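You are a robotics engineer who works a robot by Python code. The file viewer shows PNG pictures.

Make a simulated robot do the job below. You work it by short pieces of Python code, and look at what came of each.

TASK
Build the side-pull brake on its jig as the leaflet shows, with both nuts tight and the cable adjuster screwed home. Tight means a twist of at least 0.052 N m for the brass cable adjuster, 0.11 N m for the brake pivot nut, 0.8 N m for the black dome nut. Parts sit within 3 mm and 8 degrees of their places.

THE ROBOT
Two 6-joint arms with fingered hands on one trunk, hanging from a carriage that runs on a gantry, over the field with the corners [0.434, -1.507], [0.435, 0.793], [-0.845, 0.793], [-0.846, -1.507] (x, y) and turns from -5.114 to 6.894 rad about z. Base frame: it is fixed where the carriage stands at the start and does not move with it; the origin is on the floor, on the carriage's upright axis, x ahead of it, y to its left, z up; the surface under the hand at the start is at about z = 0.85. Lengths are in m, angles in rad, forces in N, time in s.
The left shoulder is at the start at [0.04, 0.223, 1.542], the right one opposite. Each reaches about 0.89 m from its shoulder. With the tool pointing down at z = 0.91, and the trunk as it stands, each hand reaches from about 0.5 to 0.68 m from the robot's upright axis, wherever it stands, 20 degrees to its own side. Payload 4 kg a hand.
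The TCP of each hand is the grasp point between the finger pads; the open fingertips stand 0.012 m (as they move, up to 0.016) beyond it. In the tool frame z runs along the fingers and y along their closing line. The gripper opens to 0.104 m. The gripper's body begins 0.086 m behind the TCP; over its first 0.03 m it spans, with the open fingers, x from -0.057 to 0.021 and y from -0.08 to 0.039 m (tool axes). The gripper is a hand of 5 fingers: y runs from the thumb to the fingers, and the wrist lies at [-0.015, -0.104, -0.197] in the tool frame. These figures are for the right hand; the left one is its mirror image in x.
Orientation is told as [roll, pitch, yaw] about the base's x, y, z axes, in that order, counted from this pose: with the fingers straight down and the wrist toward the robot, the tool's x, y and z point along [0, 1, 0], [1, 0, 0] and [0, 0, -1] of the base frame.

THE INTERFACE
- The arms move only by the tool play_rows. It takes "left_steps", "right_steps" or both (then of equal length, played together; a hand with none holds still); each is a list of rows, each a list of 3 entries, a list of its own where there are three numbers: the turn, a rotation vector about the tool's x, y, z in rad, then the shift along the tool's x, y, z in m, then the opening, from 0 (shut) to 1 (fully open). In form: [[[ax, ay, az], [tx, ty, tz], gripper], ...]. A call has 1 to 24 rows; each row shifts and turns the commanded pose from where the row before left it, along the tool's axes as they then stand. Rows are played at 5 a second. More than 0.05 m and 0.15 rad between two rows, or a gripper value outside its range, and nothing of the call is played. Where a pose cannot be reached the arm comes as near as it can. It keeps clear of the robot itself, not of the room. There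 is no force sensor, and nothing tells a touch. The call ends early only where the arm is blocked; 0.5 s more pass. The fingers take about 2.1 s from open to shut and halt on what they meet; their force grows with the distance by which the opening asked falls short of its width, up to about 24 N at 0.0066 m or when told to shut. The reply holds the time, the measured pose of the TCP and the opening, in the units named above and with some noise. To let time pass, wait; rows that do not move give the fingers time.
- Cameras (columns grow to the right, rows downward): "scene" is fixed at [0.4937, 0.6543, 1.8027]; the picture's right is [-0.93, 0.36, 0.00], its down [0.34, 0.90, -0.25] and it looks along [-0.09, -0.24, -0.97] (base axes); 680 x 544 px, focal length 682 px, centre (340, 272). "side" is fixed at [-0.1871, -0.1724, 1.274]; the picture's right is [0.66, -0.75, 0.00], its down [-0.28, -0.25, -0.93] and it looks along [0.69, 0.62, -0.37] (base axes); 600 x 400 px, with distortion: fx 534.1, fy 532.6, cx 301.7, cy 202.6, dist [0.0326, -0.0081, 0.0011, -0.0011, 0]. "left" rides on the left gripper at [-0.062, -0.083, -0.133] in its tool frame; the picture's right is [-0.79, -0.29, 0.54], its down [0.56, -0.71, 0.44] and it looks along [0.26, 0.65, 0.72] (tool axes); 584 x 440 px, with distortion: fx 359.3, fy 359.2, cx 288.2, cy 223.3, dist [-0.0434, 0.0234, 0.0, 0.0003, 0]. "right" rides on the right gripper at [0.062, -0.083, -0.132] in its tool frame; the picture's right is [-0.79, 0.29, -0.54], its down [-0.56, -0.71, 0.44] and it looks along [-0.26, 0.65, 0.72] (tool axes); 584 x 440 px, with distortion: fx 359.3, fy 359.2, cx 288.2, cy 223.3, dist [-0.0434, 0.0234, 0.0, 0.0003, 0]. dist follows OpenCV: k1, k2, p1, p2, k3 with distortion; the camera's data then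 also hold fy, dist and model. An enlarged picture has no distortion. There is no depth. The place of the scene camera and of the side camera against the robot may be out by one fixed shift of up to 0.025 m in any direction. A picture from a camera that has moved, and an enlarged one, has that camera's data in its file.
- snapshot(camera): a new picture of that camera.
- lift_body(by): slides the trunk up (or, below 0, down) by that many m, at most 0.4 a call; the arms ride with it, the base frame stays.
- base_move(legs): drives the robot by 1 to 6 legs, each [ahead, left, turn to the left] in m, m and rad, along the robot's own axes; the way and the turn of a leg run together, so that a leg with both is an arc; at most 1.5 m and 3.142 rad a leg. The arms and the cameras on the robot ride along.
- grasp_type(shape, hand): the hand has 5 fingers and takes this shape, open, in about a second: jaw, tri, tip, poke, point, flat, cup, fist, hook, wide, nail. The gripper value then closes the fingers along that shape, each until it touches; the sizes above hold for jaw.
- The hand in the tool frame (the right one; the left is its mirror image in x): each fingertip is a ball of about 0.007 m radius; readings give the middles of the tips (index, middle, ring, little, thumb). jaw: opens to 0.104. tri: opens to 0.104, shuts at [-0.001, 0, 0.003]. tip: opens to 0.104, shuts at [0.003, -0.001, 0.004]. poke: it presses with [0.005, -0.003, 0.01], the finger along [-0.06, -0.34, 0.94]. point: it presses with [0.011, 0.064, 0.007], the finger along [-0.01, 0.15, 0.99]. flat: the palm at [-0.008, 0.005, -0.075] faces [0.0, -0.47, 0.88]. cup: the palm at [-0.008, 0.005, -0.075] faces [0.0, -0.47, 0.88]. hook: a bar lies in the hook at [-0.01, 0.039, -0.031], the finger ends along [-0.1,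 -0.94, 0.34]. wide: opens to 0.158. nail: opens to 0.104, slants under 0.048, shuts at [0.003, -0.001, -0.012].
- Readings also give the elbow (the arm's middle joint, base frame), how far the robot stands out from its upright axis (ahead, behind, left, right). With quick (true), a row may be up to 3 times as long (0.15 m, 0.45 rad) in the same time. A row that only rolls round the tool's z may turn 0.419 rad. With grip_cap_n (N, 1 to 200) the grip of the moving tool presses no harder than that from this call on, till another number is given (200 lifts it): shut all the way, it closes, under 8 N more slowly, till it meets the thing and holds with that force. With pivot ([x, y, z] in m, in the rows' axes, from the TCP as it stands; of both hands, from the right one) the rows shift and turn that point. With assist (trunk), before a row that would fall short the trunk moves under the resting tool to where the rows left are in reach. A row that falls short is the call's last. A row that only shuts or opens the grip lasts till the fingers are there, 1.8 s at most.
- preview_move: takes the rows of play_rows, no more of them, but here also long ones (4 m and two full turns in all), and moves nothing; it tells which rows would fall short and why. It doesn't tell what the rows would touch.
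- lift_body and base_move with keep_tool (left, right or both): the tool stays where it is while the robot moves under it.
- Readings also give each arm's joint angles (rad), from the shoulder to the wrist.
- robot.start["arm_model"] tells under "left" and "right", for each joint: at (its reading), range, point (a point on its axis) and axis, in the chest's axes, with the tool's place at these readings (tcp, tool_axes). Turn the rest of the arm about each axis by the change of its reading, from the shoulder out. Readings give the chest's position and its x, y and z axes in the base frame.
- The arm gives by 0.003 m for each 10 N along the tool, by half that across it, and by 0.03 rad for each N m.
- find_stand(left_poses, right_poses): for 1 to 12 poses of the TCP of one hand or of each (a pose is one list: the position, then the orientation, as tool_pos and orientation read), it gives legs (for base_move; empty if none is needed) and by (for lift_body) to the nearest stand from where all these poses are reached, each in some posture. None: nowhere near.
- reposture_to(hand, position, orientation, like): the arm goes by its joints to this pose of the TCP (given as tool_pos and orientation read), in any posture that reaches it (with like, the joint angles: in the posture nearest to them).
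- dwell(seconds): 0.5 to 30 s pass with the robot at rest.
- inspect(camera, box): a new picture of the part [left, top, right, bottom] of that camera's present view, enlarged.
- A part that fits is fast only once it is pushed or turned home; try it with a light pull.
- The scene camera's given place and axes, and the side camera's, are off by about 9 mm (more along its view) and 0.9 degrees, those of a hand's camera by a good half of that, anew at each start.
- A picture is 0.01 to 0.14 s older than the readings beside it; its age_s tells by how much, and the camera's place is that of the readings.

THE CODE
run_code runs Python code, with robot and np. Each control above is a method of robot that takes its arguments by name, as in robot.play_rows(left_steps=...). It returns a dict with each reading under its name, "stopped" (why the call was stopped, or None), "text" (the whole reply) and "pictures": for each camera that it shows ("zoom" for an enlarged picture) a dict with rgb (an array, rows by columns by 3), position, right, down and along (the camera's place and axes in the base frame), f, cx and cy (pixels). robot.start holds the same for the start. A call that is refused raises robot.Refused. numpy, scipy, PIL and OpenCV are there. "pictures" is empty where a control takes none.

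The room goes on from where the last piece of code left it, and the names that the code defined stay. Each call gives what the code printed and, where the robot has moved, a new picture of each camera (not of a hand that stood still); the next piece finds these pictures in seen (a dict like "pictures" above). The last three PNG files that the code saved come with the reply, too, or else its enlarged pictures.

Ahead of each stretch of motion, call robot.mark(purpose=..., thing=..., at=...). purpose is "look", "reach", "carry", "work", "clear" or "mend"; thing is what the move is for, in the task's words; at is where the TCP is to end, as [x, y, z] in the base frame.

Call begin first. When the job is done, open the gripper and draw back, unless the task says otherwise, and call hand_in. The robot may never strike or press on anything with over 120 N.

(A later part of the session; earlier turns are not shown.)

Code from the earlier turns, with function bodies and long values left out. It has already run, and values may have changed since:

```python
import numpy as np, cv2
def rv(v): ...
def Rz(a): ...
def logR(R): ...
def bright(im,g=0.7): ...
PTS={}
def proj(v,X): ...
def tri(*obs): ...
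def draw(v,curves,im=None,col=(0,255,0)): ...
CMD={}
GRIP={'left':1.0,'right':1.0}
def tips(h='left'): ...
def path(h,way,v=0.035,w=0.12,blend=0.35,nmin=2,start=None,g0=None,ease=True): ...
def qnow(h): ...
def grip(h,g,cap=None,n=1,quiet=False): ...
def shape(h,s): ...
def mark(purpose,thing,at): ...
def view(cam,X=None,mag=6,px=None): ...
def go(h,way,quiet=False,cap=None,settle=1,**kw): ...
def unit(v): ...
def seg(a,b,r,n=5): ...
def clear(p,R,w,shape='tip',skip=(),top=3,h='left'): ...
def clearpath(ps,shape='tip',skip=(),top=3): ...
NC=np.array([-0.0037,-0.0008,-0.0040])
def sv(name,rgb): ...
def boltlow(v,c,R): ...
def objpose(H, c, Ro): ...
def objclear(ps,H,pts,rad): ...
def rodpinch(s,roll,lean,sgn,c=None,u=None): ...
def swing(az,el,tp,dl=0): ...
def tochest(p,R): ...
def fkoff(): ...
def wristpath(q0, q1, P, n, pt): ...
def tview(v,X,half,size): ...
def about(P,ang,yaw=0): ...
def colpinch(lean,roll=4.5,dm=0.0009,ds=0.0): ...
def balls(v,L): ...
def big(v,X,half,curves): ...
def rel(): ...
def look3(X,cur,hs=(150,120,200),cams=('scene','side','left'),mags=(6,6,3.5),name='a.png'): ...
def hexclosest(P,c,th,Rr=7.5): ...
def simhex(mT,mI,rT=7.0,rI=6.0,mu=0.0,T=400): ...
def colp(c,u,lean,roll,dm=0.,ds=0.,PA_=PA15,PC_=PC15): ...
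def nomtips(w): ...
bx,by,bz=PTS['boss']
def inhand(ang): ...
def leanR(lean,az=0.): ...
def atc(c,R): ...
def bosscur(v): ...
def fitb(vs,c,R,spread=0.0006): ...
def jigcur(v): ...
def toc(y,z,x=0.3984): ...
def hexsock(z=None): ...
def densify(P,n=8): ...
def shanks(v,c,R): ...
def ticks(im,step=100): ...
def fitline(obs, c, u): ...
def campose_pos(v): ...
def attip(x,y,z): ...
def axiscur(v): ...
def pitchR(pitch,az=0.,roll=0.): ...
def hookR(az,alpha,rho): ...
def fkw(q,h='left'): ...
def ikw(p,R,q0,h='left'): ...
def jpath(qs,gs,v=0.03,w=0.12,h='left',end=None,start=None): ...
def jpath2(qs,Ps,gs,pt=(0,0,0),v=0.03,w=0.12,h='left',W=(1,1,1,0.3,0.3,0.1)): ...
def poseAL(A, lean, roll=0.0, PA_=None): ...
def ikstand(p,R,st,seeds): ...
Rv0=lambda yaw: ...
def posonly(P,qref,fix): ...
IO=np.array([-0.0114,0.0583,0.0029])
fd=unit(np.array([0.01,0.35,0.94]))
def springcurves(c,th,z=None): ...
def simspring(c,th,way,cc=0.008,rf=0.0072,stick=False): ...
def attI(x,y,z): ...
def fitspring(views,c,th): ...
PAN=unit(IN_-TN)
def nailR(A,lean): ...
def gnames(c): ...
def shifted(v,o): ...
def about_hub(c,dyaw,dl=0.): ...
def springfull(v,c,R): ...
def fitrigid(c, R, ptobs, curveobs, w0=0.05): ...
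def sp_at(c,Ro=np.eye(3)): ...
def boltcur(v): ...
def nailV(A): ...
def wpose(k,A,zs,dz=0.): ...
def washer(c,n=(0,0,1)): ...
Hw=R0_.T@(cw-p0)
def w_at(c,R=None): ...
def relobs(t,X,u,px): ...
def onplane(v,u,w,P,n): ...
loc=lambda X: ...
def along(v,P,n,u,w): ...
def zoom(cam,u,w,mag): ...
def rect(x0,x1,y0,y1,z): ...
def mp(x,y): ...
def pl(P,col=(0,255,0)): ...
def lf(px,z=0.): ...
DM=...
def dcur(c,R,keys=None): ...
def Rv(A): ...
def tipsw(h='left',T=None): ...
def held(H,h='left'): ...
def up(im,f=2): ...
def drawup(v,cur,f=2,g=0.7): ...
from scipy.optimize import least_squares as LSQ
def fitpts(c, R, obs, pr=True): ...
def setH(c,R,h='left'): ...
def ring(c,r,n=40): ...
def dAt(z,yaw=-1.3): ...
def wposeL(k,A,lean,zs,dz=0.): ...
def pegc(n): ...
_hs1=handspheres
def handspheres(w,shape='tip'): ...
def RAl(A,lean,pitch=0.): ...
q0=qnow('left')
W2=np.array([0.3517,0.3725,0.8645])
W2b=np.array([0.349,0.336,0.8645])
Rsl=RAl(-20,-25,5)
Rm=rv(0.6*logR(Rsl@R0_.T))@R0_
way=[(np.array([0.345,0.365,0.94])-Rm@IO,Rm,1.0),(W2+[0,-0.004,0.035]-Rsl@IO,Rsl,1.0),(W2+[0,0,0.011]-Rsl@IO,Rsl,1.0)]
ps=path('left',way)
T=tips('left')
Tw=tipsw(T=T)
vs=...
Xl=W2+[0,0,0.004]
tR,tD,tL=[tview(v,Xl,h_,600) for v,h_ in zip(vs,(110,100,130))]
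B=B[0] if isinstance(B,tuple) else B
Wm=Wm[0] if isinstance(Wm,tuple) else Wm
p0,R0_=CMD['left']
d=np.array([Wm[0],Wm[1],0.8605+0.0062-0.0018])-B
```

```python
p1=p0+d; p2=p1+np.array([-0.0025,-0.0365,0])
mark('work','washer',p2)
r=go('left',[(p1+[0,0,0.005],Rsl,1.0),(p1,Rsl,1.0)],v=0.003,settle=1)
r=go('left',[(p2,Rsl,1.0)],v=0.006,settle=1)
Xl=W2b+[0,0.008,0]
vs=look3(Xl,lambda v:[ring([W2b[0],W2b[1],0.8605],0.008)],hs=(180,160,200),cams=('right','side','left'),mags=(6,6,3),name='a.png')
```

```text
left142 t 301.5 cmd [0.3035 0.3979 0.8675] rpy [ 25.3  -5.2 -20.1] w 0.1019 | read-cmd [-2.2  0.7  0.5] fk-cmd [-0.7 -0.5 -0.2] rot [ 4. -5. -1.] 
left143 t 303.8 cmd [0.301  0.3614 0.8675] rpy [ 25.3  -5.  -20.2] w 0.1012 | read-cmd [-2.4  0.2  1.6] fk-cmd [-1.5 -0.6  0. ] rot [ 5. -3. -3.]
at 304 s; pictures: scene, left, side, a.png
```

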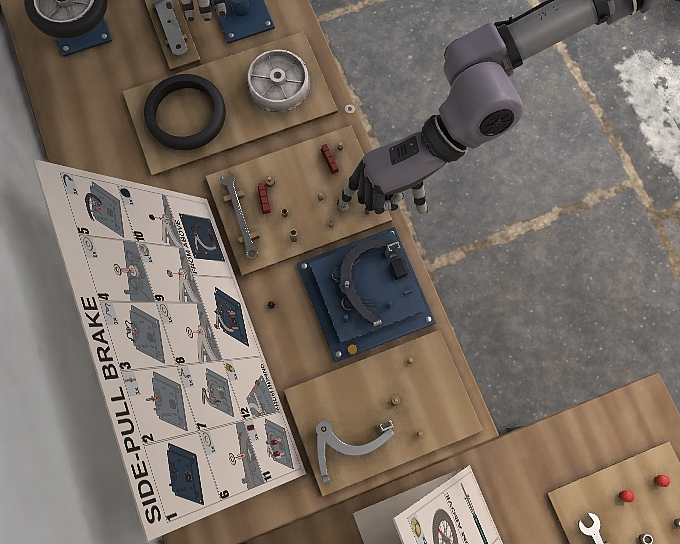

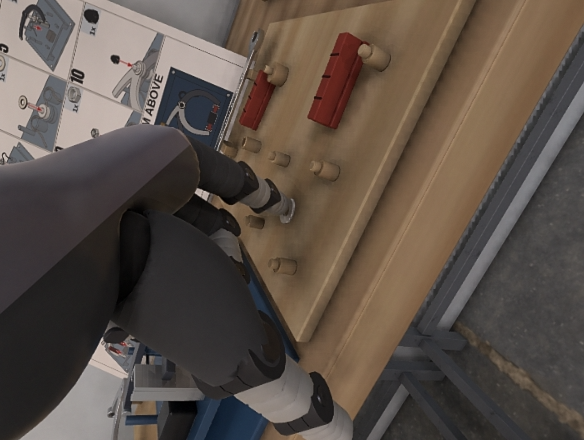

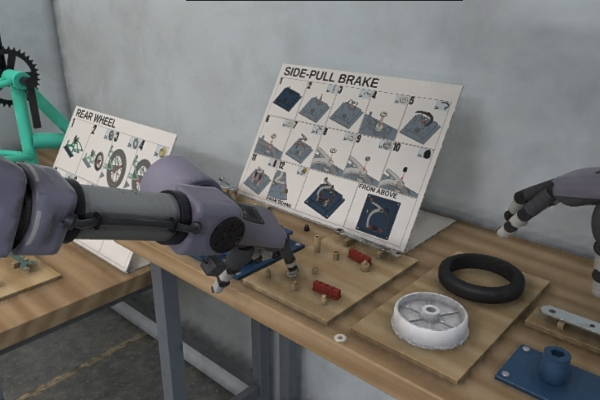

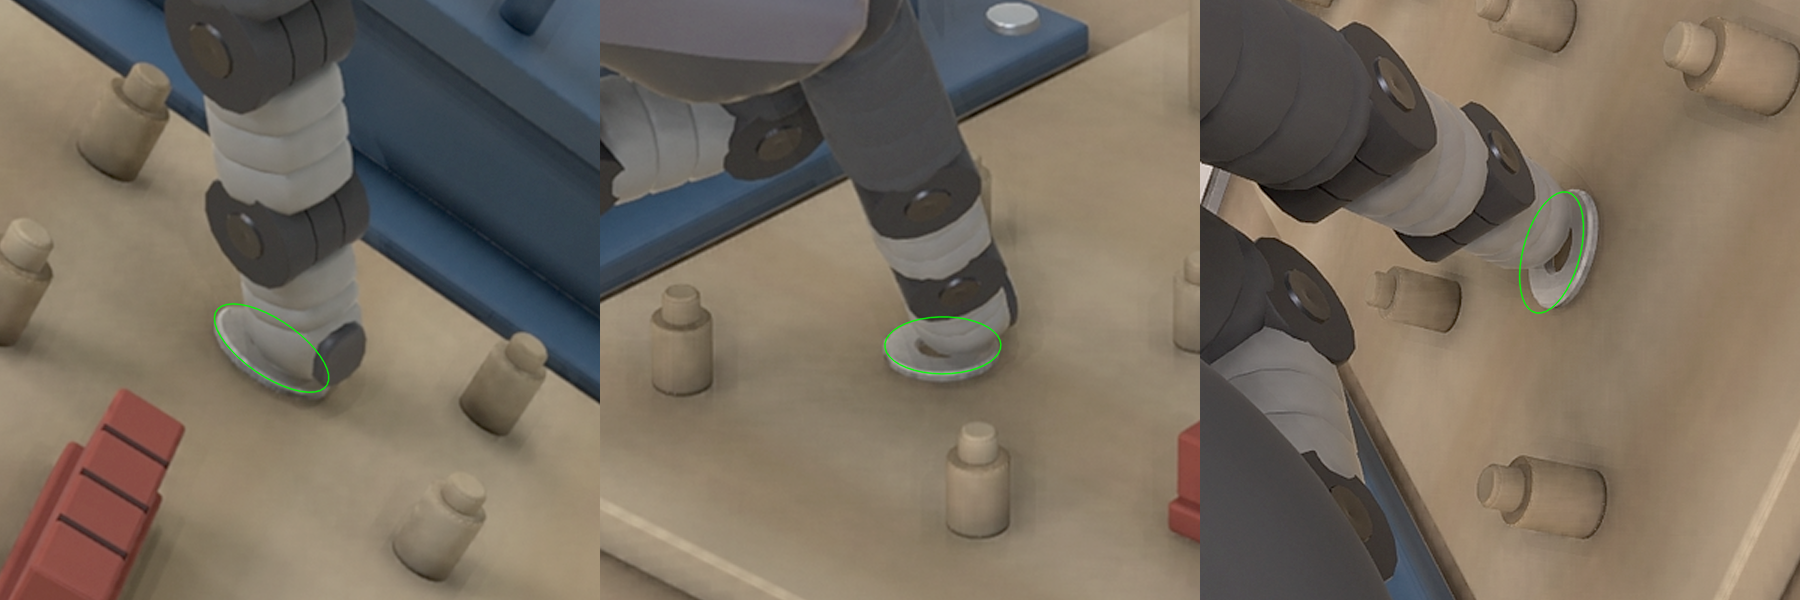

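```python
PTS['w2b']=np.array([0.3488,0.3358,0.8605])
pW,RW=wpose('w2b',-10,0.859)
mark('reach','washer',pW)
p0,R0_=CMD['left']
way=[(p0+[0,0,0.016],Rsl,1.0),(pW+[-0.012,0.003,0.034],RW,0.55),(pW+[0,0,0.022],RW,0.3),(pW+[0,0,0.010],RW,0.25)]
ps=path('left',way,v=0.012); print(len(ps),clearpath(ps[2:],'nail',top=4))
r=go('left',way,v=0.012,settle=2)
p,R=CMD['left']; print(tips('left'))
def nailcur(p,R,w):
    c=p+R@NC; a=R@unit(PAN*[1,1,0]); return [np.array([c-a*(w/2+0.003),c+a*(w/2+0.003)]),np.array([c,c-[0,0,0.01]])]
vs=look3(PTS['w2b']+[0,0,0.006],lambda v:[ring(PTS['w2b'],0.008)]+nailcur(p,R,0.026),hs=(200,160,200),cams=('right','side','left'),mags=(6,6,3.5),name='a.png')
```

```text
12 [(9.3, 'index', 'peg2', 9), (9.4, 'thumb', 'peg0', 9), (10.2, 'thumb', 'trayA', 9), (10.3, 'index', 'trayA', 9)]
left144 t 307.0 cmd [0.3496 0.3395 0.865 ] rpy [-0.1  0.1  0.6] w 0.024 | read-cmd [-3.4  0.1  0.4] fk-cmd [-2.  -0.3 -0.9] rot [-2.  1. -2.] 
[[-0.0071  0.0165 -0.0124]
 [ 0.0104 -0.004  -0.0485]
 [ 0.0258 -0.0074 -0.0559]
 [ 0.0419 -0.0099 -0.0624]
 [-0.0007 -0.0191 -0.013 ]]
at 307 s; pictures: scene, left, side, a.png
```

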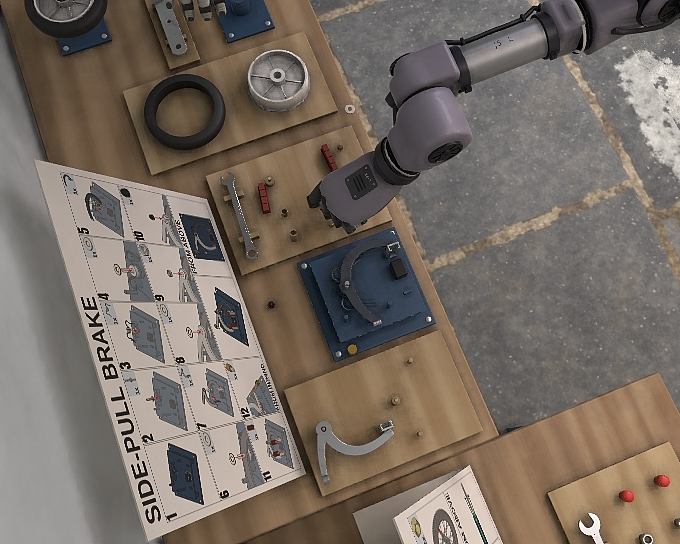

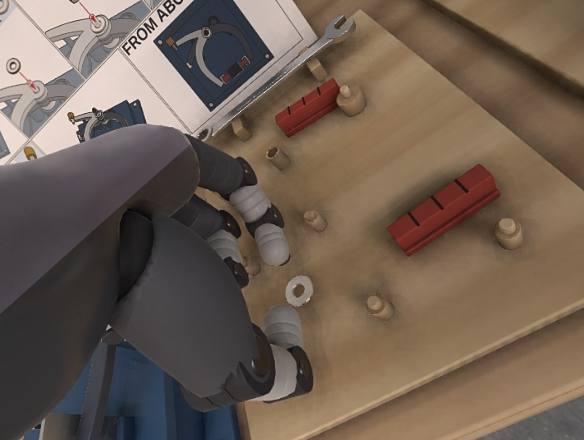

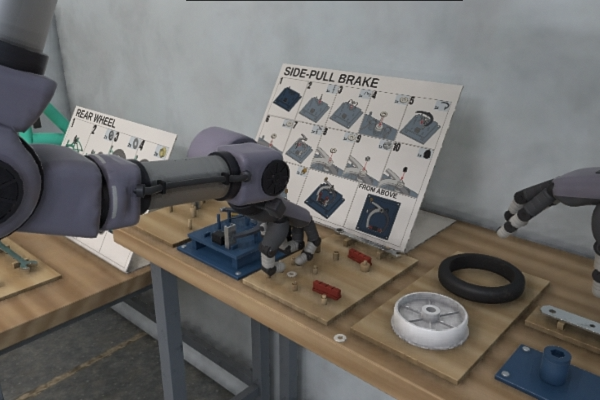

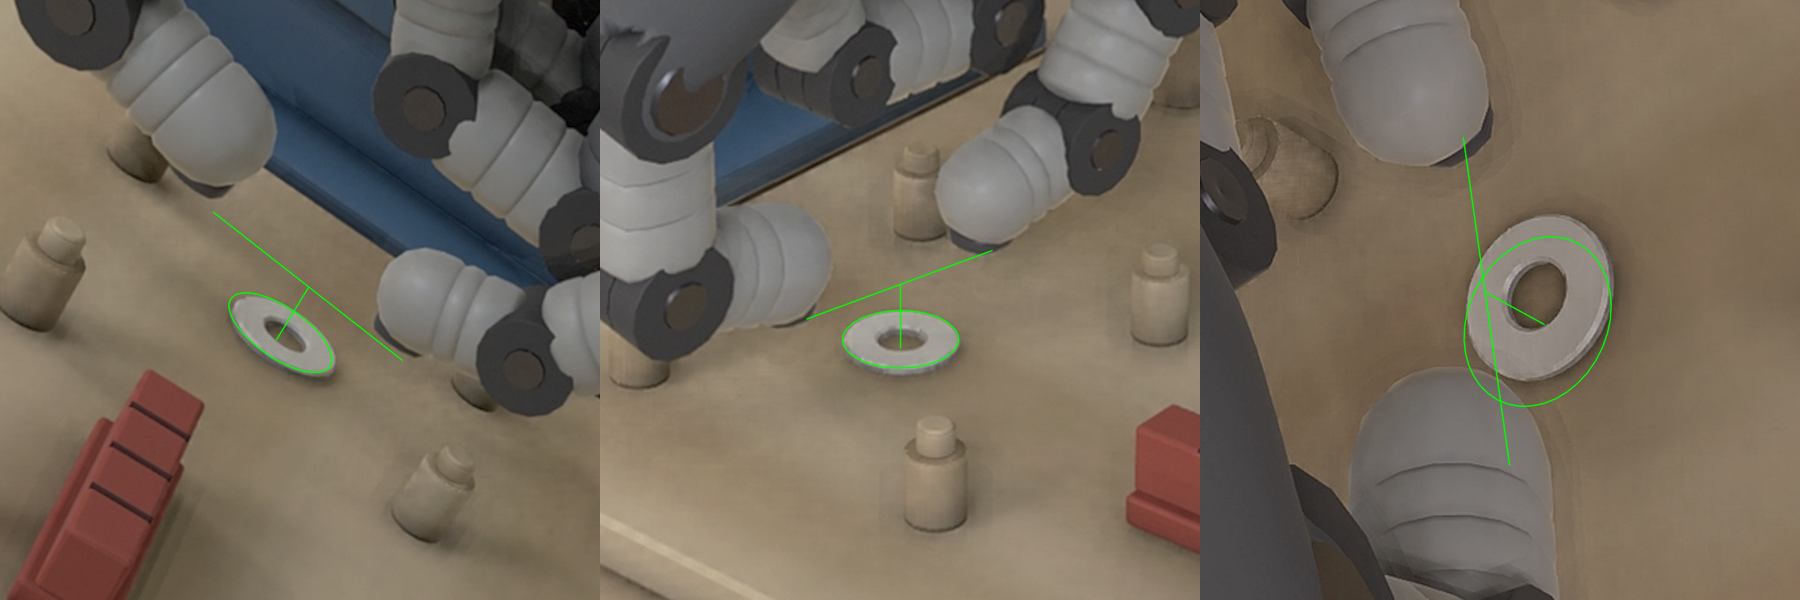

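```python
Xl=PTS['w2b']+[0,0,0.006]; tR,tD,tL=[tview(v,Xl,h_,600) for v,h_ in zip(vs,(200,160,200))]
Nt=tri((tR,213,195),(tD,200,321)); Ni=tri((tR,388,341),(tD,369,247)); Wm=tri((tR,283,335),(tD,301,340))
print(Nt,Ni,Wm); Nc=(Nt[0]+Ni[0])/2; print((Nc-(p+R@NC))*1000)
d=np.array([Wm[0][0]-Nc[0],Wm[0][1]-Nc[1],0]); print(d*1000)
```

```text
(array([0.3317, 0.3386, 0.8702]), array([0.9, 0.9])) (array([0.3617, 0.3347, 0.8697]), array([0.24, 0.24])) (array([0.3493, 0.3361, 0.8601]), array([0.11, 0.11]))
[-2.0807  0.8428  0.9511]
[ 2.5586 -0.5606  0.    ]
at 307 s; pictures: none, as the robot has not moved
```

```python
pg=pW+np.array([0.0023,-0.0005,-0.0018])
r=go('left',[(pg+[0,0,0.006],RW,0.25),(pg,RW,0.25)],v=0.004,settle=1)
r=grip('left',0.0,cap=5)
Hw2=Hw.copy()
RB=nailV(-34)
mark('carry','washer',np.array([bx,by,0.911])-RB@Hw)
r=go('left',[(pg+[0,0,0.02],RW,0.0)],v=0.008,settle=1)
p,R=CMD['left']; cw=p+R@Hw; print(tips('left'))
vs=look3(cw,lambda v:[ring(cw,0.008)],hs=(130,110,150),cams=('right','side','left'),mags=(6,6,4),name='a.png')
```

```text
left145 t 308.5 cmd [0.3519 0.339  0.8532] rpy [-0.1  0.1  0.6] w 0.0249 | read-cmd [-3.1  0.6  1.2] fk-cmd [-1.6 -1.  -0.5] rot [-2.  1. -2.] 
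left146 t 310.2 cmd [0.3519 0.339  0.8532] rpy [-0.1  0.1  0.6] w 0.008 | read-cmd [-3.1  0.6  1.3] fk-cmd [-1.6 -1.  -0.5] rot [-2.  1. -2.] 
left147 t 311.7 cmd [0.3519 0.339  0.8732] rpy [-0.1  0.1  0.6] w 0.0074 | read-cmd [-3.3 -0.6  0.2] fk-cmd [-1.2 -1.3 -0.7] rot [-2.  1. -2.] 
[[-0.0074  0.0087 -0.0107]
 [ 0.0091 -0.0028 -0.0571]
 [ 0.0274 -0.0048 -0.0648]
 [ 0.0427 -0.0088 -0.0693]
 [-0.0008 -0.0149 -0.0127]]
at 312 s; pictures: scene, left, side, a.png
```

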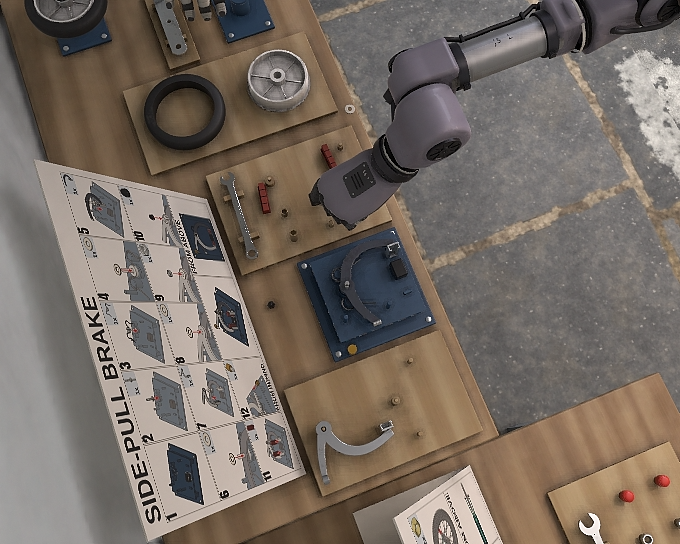

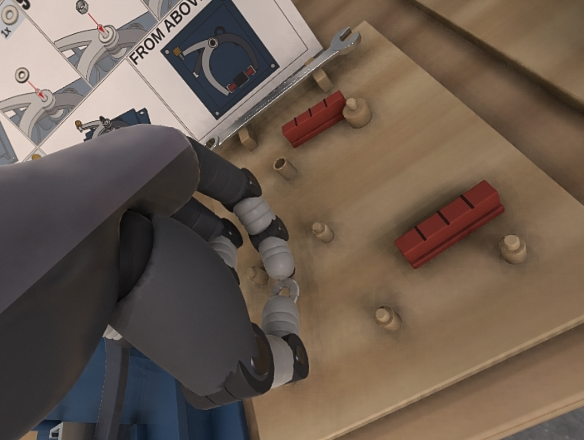

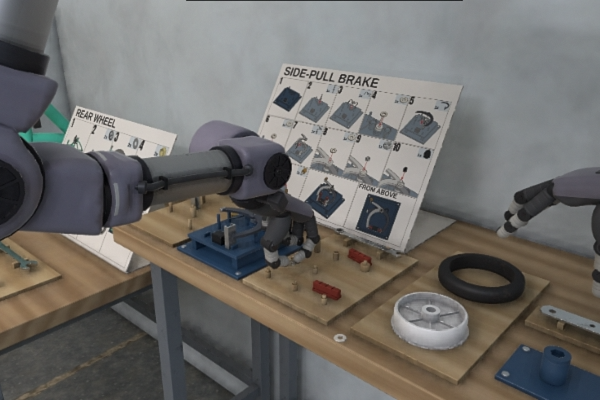

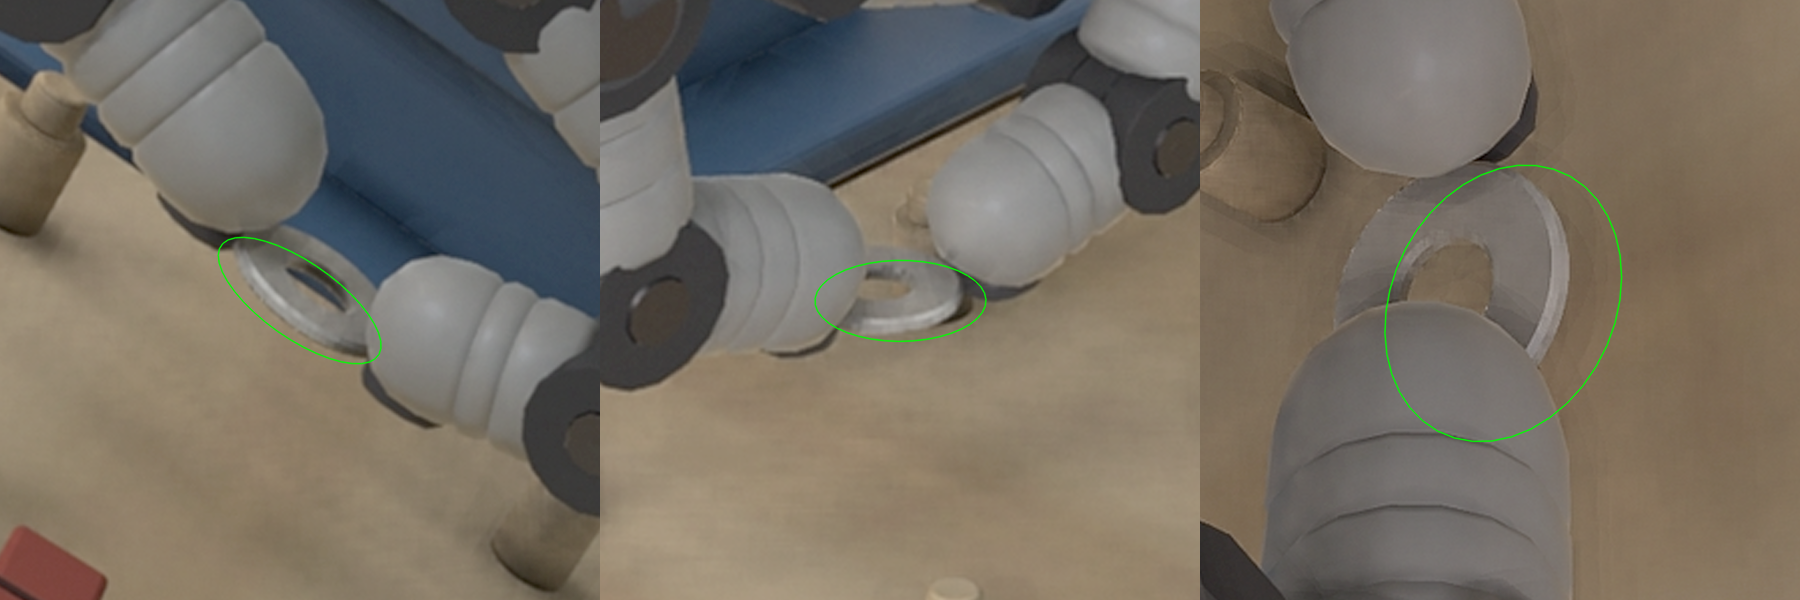

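```python
tR,tD,tL=[tview(v,cw,h_,600) for v,h_ in zip(vs,(130,110,150))]
Wm=tri((tR,318,287),(tD,281,285)); print(Wm,(Wm[0]-cw)*1000)
Hw2=R.T@(Wm[0]+np.array([0.0008,0,0])-p); print(Hw2)
def wAt(z,R=RB,d=(0,0)): return (np.array([bx+d[0],by+d[1],z])-R@Hw2,R,0.0)
Rm=rv(0.4*logR(RB@RW.T))@RW
way=[(np.array([0.356,0.345,0.925])-Rm@Hw2,Rm,0.0),(np.array([0.385,0.43,0.948])-RB@Hw2,RB,0.0),wAt(0.942),wAt(0.9325)]
ps=path('left',way,v=0.025); print(len(ps),clearpath([(a,b,0.08) for a,b,c in ps],'nail',top=4))
assert clearpath([(a,b,0.08) for a,b,c in ps[:-2]],'nail')[0][0]>2
r=go('left',way,v=0.025,settle=2)
p,R=CMD['left']; cw=p+R@Hw2; Xl=cw-[0,0,0.003]
vs=look3(Xl,lambda v:[ring(cw,0.008),ring(cw,0.0032)]+boltcur(v),hs=(110,100,150),cams=('right','side','left'),mags=(6,6,4),name='a.png')
```

```text
(array([0.3474, 0.3372, 0.88  ]), array([0.2, 0.2])) [0.6883 3.0998 0.4175]
[-0.0018 -0.0037 -0.0068]
10 [(4.4, 'thumb', 'bolt', 9), (8.0, 'index', 'bolt', 9), (19.4, 'index', 'peg2', 0), (19.9, 'thumb', 'peg0', 0)]
left148 t 314.4 cmd [0.3989 0.4625 0.9257] rpy [  0.1   0.1 -23.1] w 0.0073 | read-cmd [-2.8  1.1  0.6] fk-cmd [-1.7 -0.9 -0.3] rot [2. 1. 3.]
at 314 s; pictures: scene, left, side, a.png
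```

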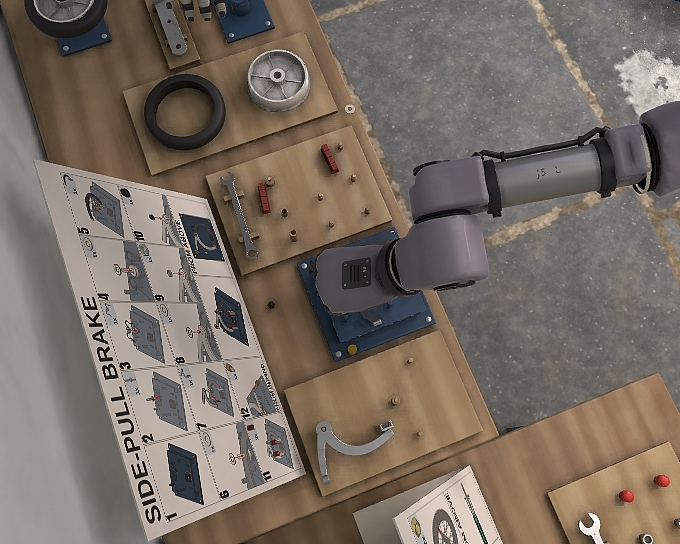

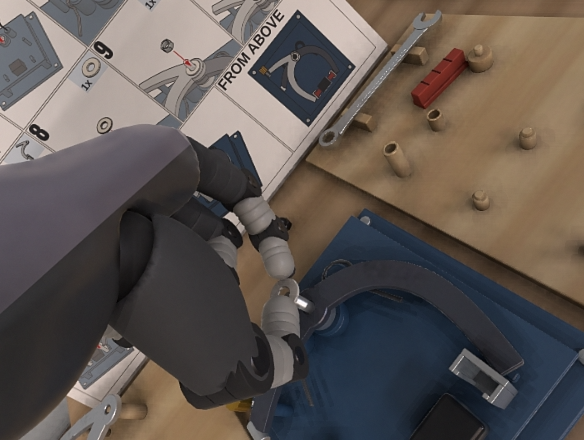

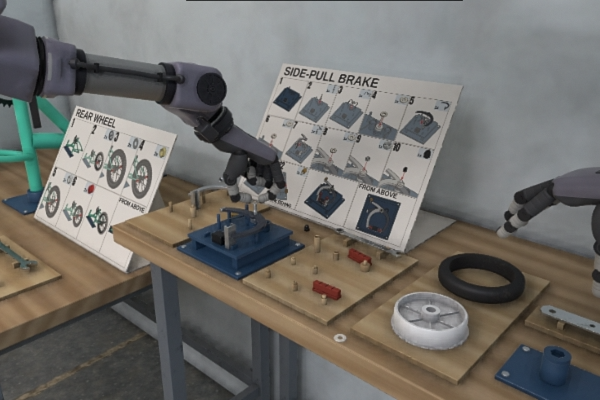

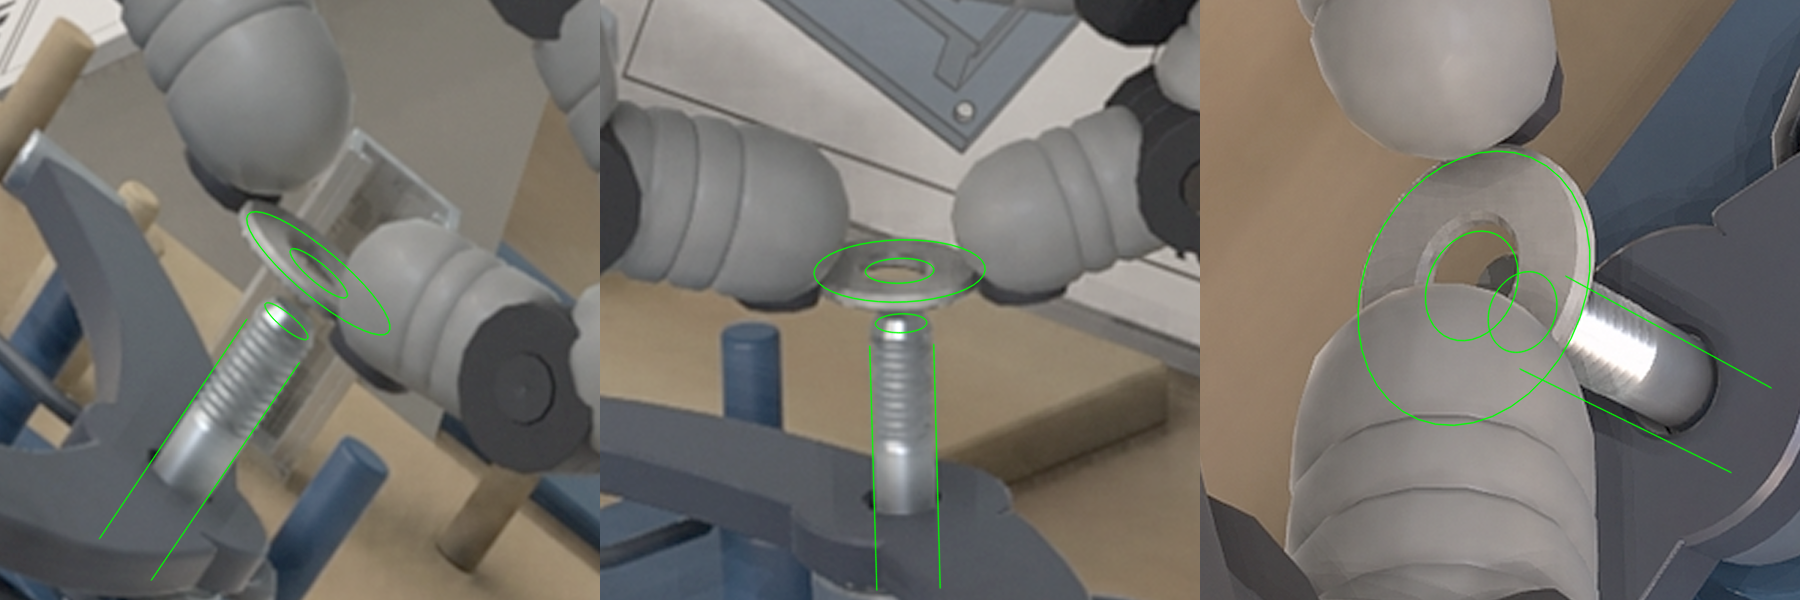

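```python
dd=(0.0006,0.0005)
r=go('left',[wAt(0.9305,d=dd),wAt(0.9225,d=dd)],v=0.002,settle=1)
p,R=CMD['left']; cw=np.array([bx,by,0.9225]); Xl=cw
vs=look3(Xl,lambda v:[ring(cw,0.008)]+boltcur(v),hs=(110,100,150),cams=('right','side','left'),mags=(6,6,4),name='a.png')
```

```text
left149 t 316.4 cmd [0.3995 0.463  0.9157] rpy [  0.1   0.1 -23.1] w 0.0073 | read-cmd [-1.1  0.8  0. ] fk-cmd [-1.  -0.8 -0.1] rot [2. 1. 3.]
at 316 s; pictures: scene, left, side, a.png
```

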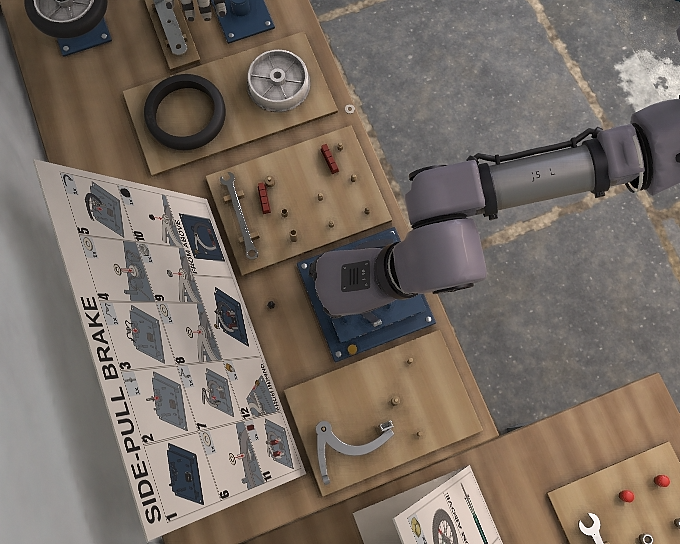

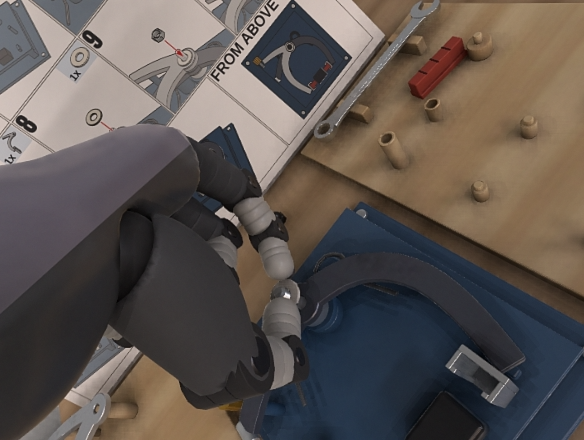

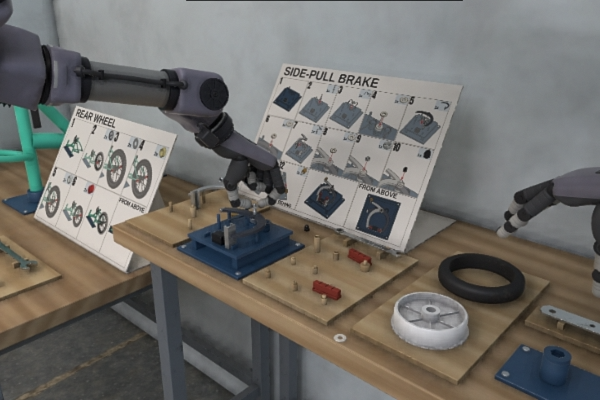

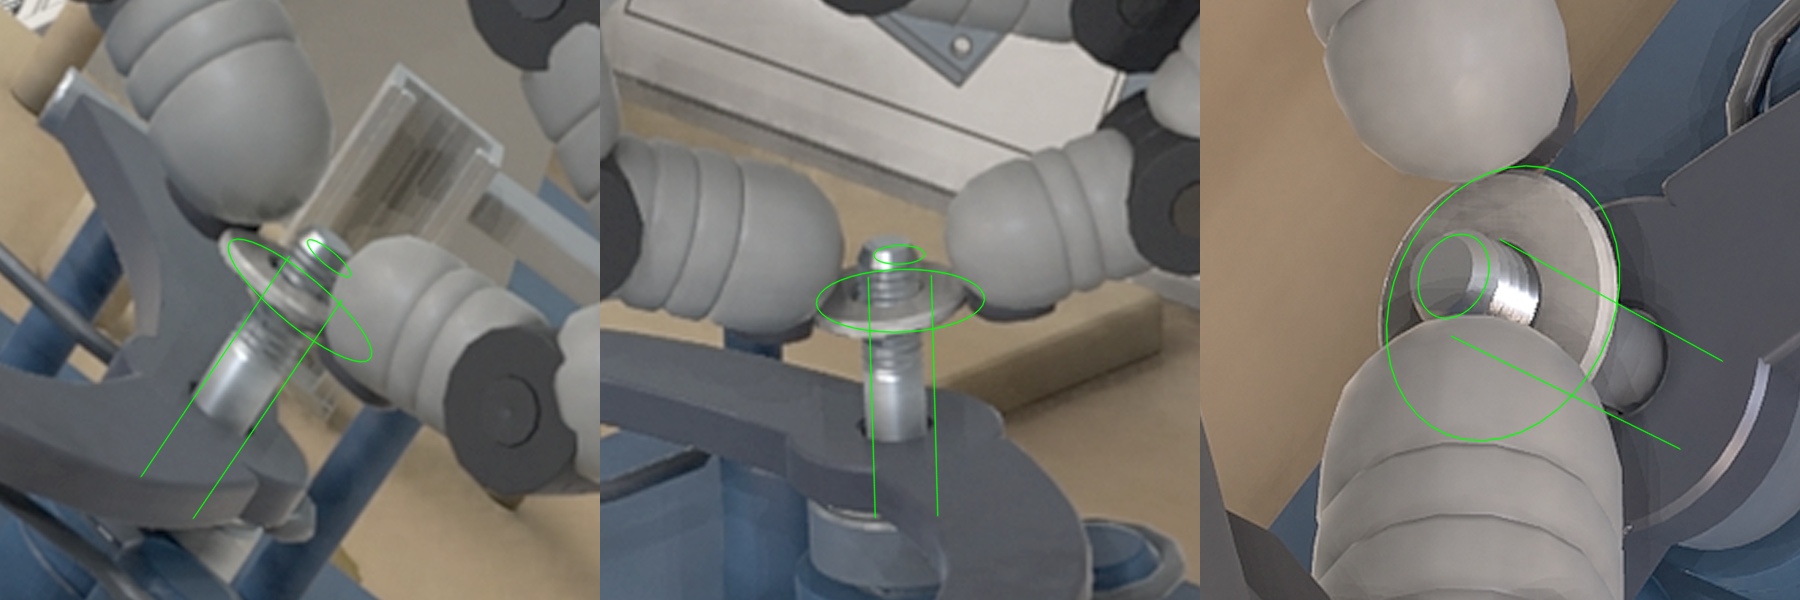

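```python
dd=(0.0008,-0.0004)
r=go('left',[wAt(0.921,d=dd),wAt(0.9125,d=dd)],v=0.002,settle=1)
p0,R0_=CMD['left']
mark('clear','washer',p0+[0,0,0.04])
r=grip('left',0.25,cap=200)
r=go('left',[(p0+[0,0,0.012],R0_,0.25),(p0+[0,0,0.04],R0_,0.3)],v=0.018,settle=1)
Xl=np.array([bx,by,0.912])
vs=look3(Xl,lambda v:[ring([bx,by,0.9106],0.008)]+boltcur(v),hs=(110,100,150),cams=('right','side','left'),mags=(6,6,4),name='a.png')
vS=view('scene',np.array([0.455,0.655,0.888]),5.5); vD=view('side',np.array([0.455,0.655,0.885]),6)
sv('b.png',up(bright(vS['rgb']),1.6)); sv('c.png',up(bright(vD['rgb']),2))
```

```text
left150 t 318.2 cmd [0.3997 0.4621 0.9057] rpy [  0.1   0.1 -23.1] w 0.0083 | read-cmd [-2.6  1.6 -0.5] fk-cmd [-1.5 -0.8 -0.2] rot [2. 1. 3.] 
left151 t 319.7 cmd [0.3997 0.4621 0.9057] rpy [  0.1   0.1 -23.1] w 0.0252 | read-cmd [-2.4  1.5 -0.3] fk-cmd [-1.5 -0.8 -0.2] rot [2. 1. 3.] 
left152 t 321.1 cmd [0.3997 0.4621 0.9457] rpy [  0.1   0.1 -23.1] w 0.03 | read-cmd [-3.9  1.2  0.9] fk-cmd [-2.6 -0.7  0.2] rot [2. 1. 3.]
at 321 s; pictures: scene, left, side, a.png, b.png, c.png
```

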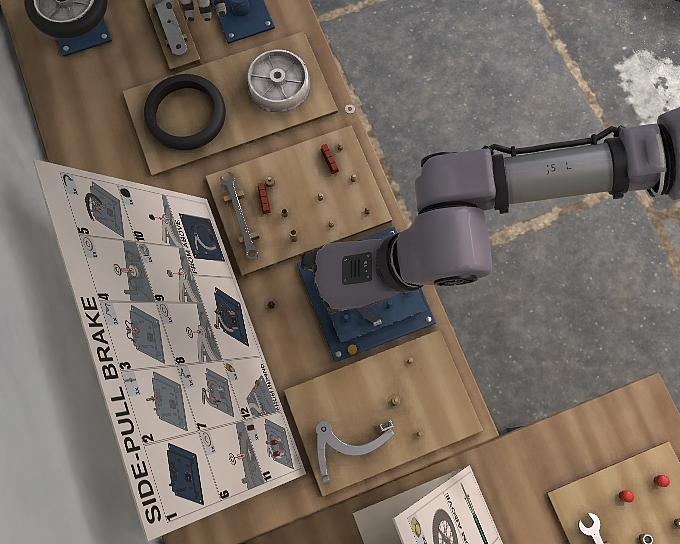

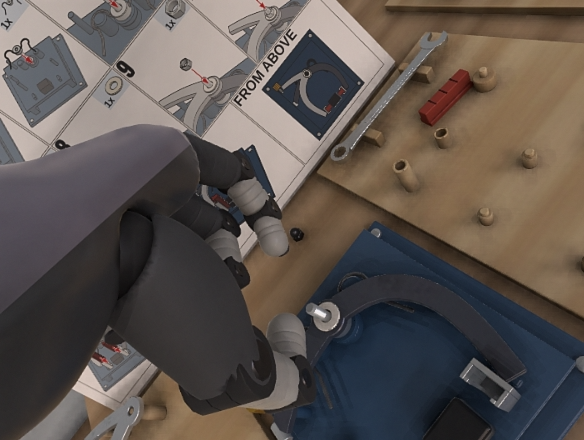

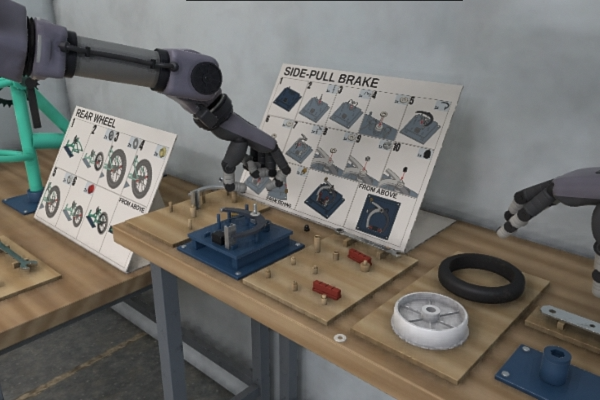

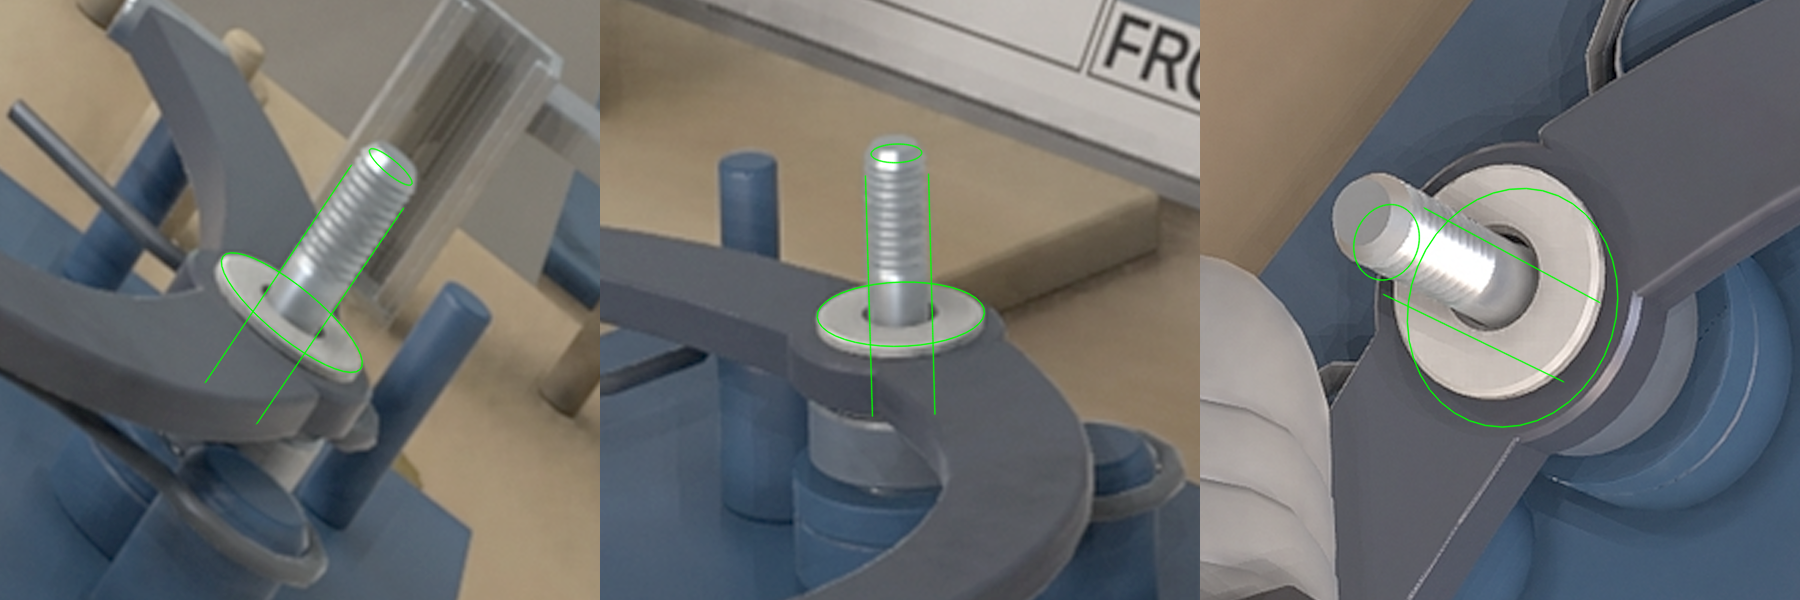

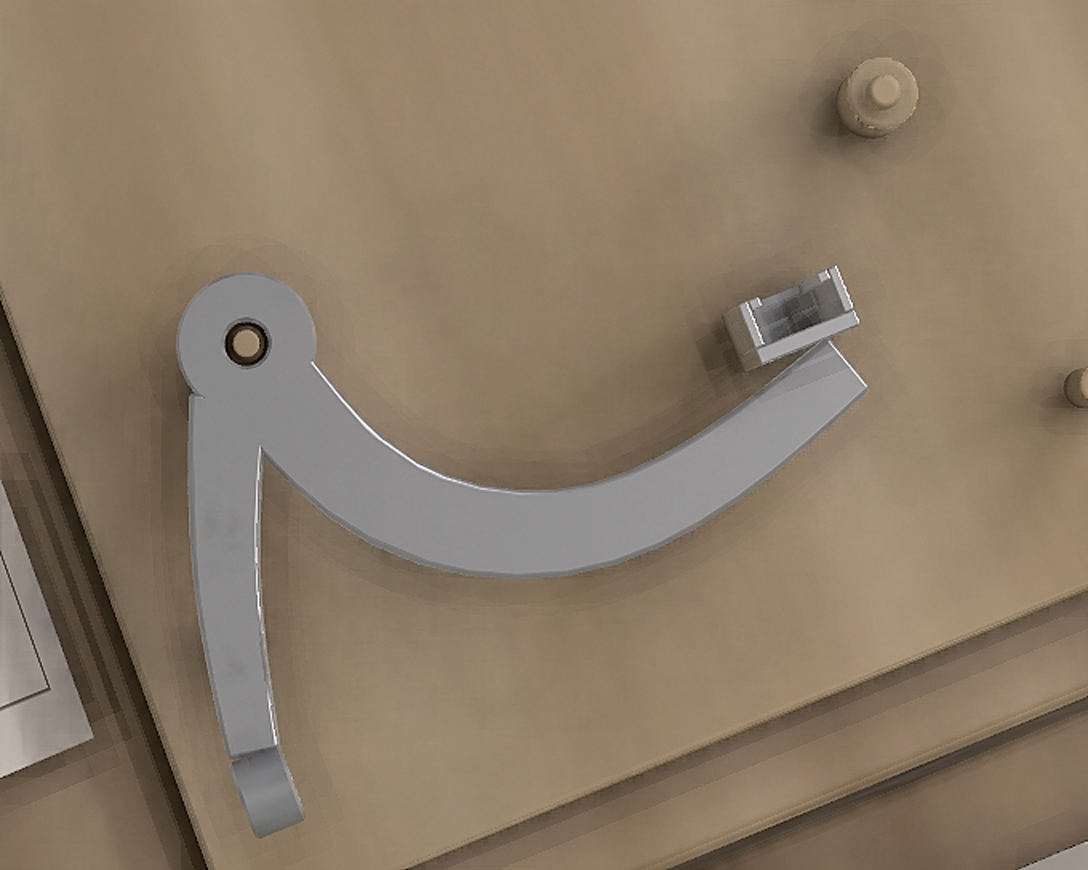

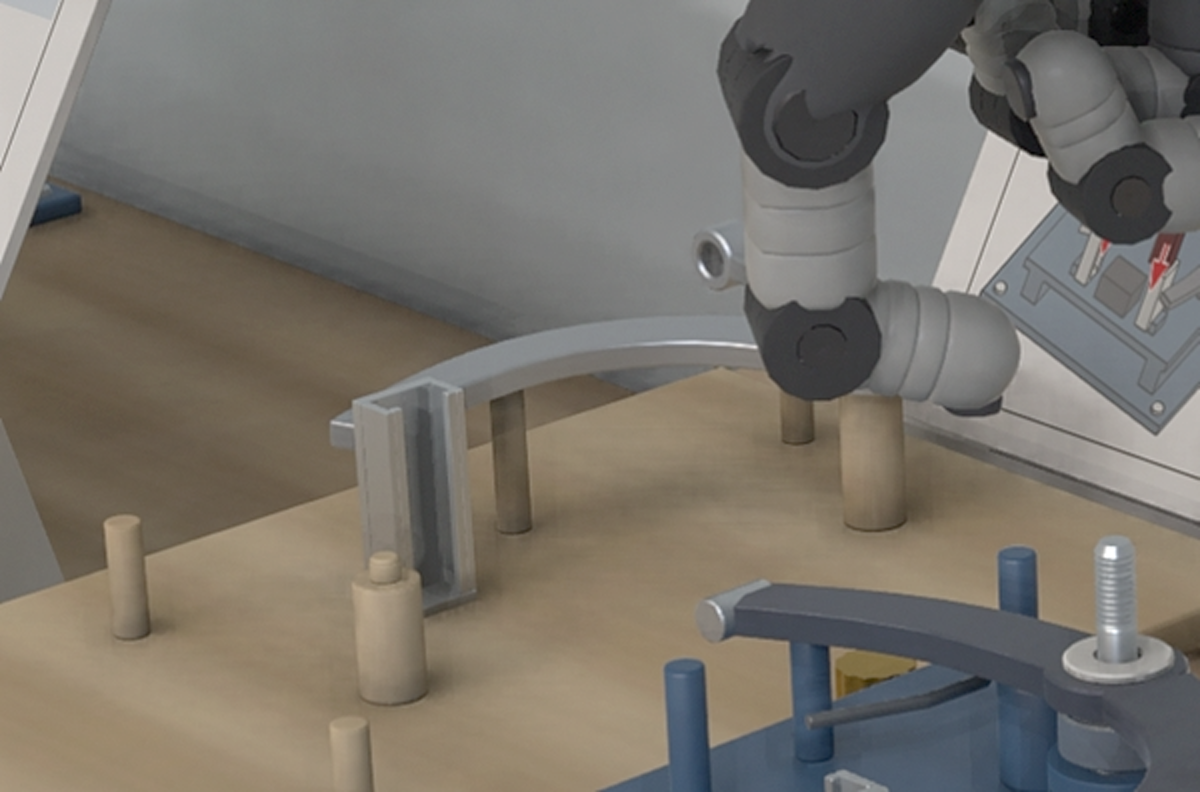

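```python
mir=np.array([1,-1,1])
LM={'outer':DM['outer'][2:]*mir,'inner':DM['inner']*mir,'levO':lf([(432,224),(380,202),(320,181),(250,165),(176,155)]),'levI':lf([(170,191),(240,205),(310,228),(368,255)]),
    'htop':rect(-0.0856,-0.0696,0.022,0.0308,0.0056),'hbot':rect(-0.0856,-0.0696,0.022,0.0308,-0.0314),'hole':DM['hole']*3.65/3.3,'boss':DM['boss']*10.3/9.8}
def lcur(c,R,keys=None): return [c+(densify(P) if len(P)<6 else P)@R.T for k,P in LM.items() if keys is None or k in keys]
vS2,_=drawup(vS,[],1.6); vD2,_=drawup(vD,[],2)
obs=[(vS2,246,342,(0,0,0),1),(vS2,867,386,(-0.0844,0.0406,0),1),(vS2,858,322,(-0.0856,0.0308,0.0056),1),(vS2,835,267,(-0.0856,0.022,0.0056),1),(vS2,760,360,(-0.0696,0.0308,0.0056),1),
     (vD2,355,400,(-0.0856,0.0308,0.0056),1),(vD2,382,411,(-0.0856,0.022,0.0056),1),(vD2,463,389,(-0.0696,0.022,0.0056),1),(vD2,477,598,(-0.0696,0.022,-0.0314),1),(vD2,331,424,(-0.0844,0.0406,0),1)]
def fit4(c,obs):
    def res(x):
        out=[]
        for v,u,w,X,wt in obs:
            P=c+x[:3]+Rz(x[3])@np.array(X); out+=list((proj(v,P)-[u,w])*np.linalg.norm(P-campose_pos(v))/v['f']*1000*wt)
        return out
    s=LSQ(res,np.zeros(4)); print(np.round(s.fun.reshape(-1,2),1).tolist()); return c+s.x[:3],Rz(s.x[3]),np.degrees(s.x[3])
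cL,RL,yw=fit4(np.array([0.491,0.629,0.890]),obs); print(cL,yw)
sv('b.png',draw(vS2,lcur(cL,RL),vS2['rgb'].copy())); sv('c.png',draw(vD2,lcur(cL,RL),vD2['rgb'].copy()))
E=tri((vS2,284,787),(vD2,711,259)); print(E,(E[0]-cL)@RL*1000)
```

```text
[[-0.2, -0.2], [0.9, 0.4], [0.0, -0.1], [0.0, -0.3], [-0.3, 0.3], [-0.1, 0.4], [0.9, 0.7], [0.3, 0.2], [0.3, -0.3], [-0.9, -1.0]]
[0.4916 0.6267 0.8913] 0.1676225896657803
(array([0.5087, 0.6886, 0.8884]), array([0.44, 0.44])) [17.2975 61.7914 -2.8344]
at 321 s; pictures: b.png, c.png
```

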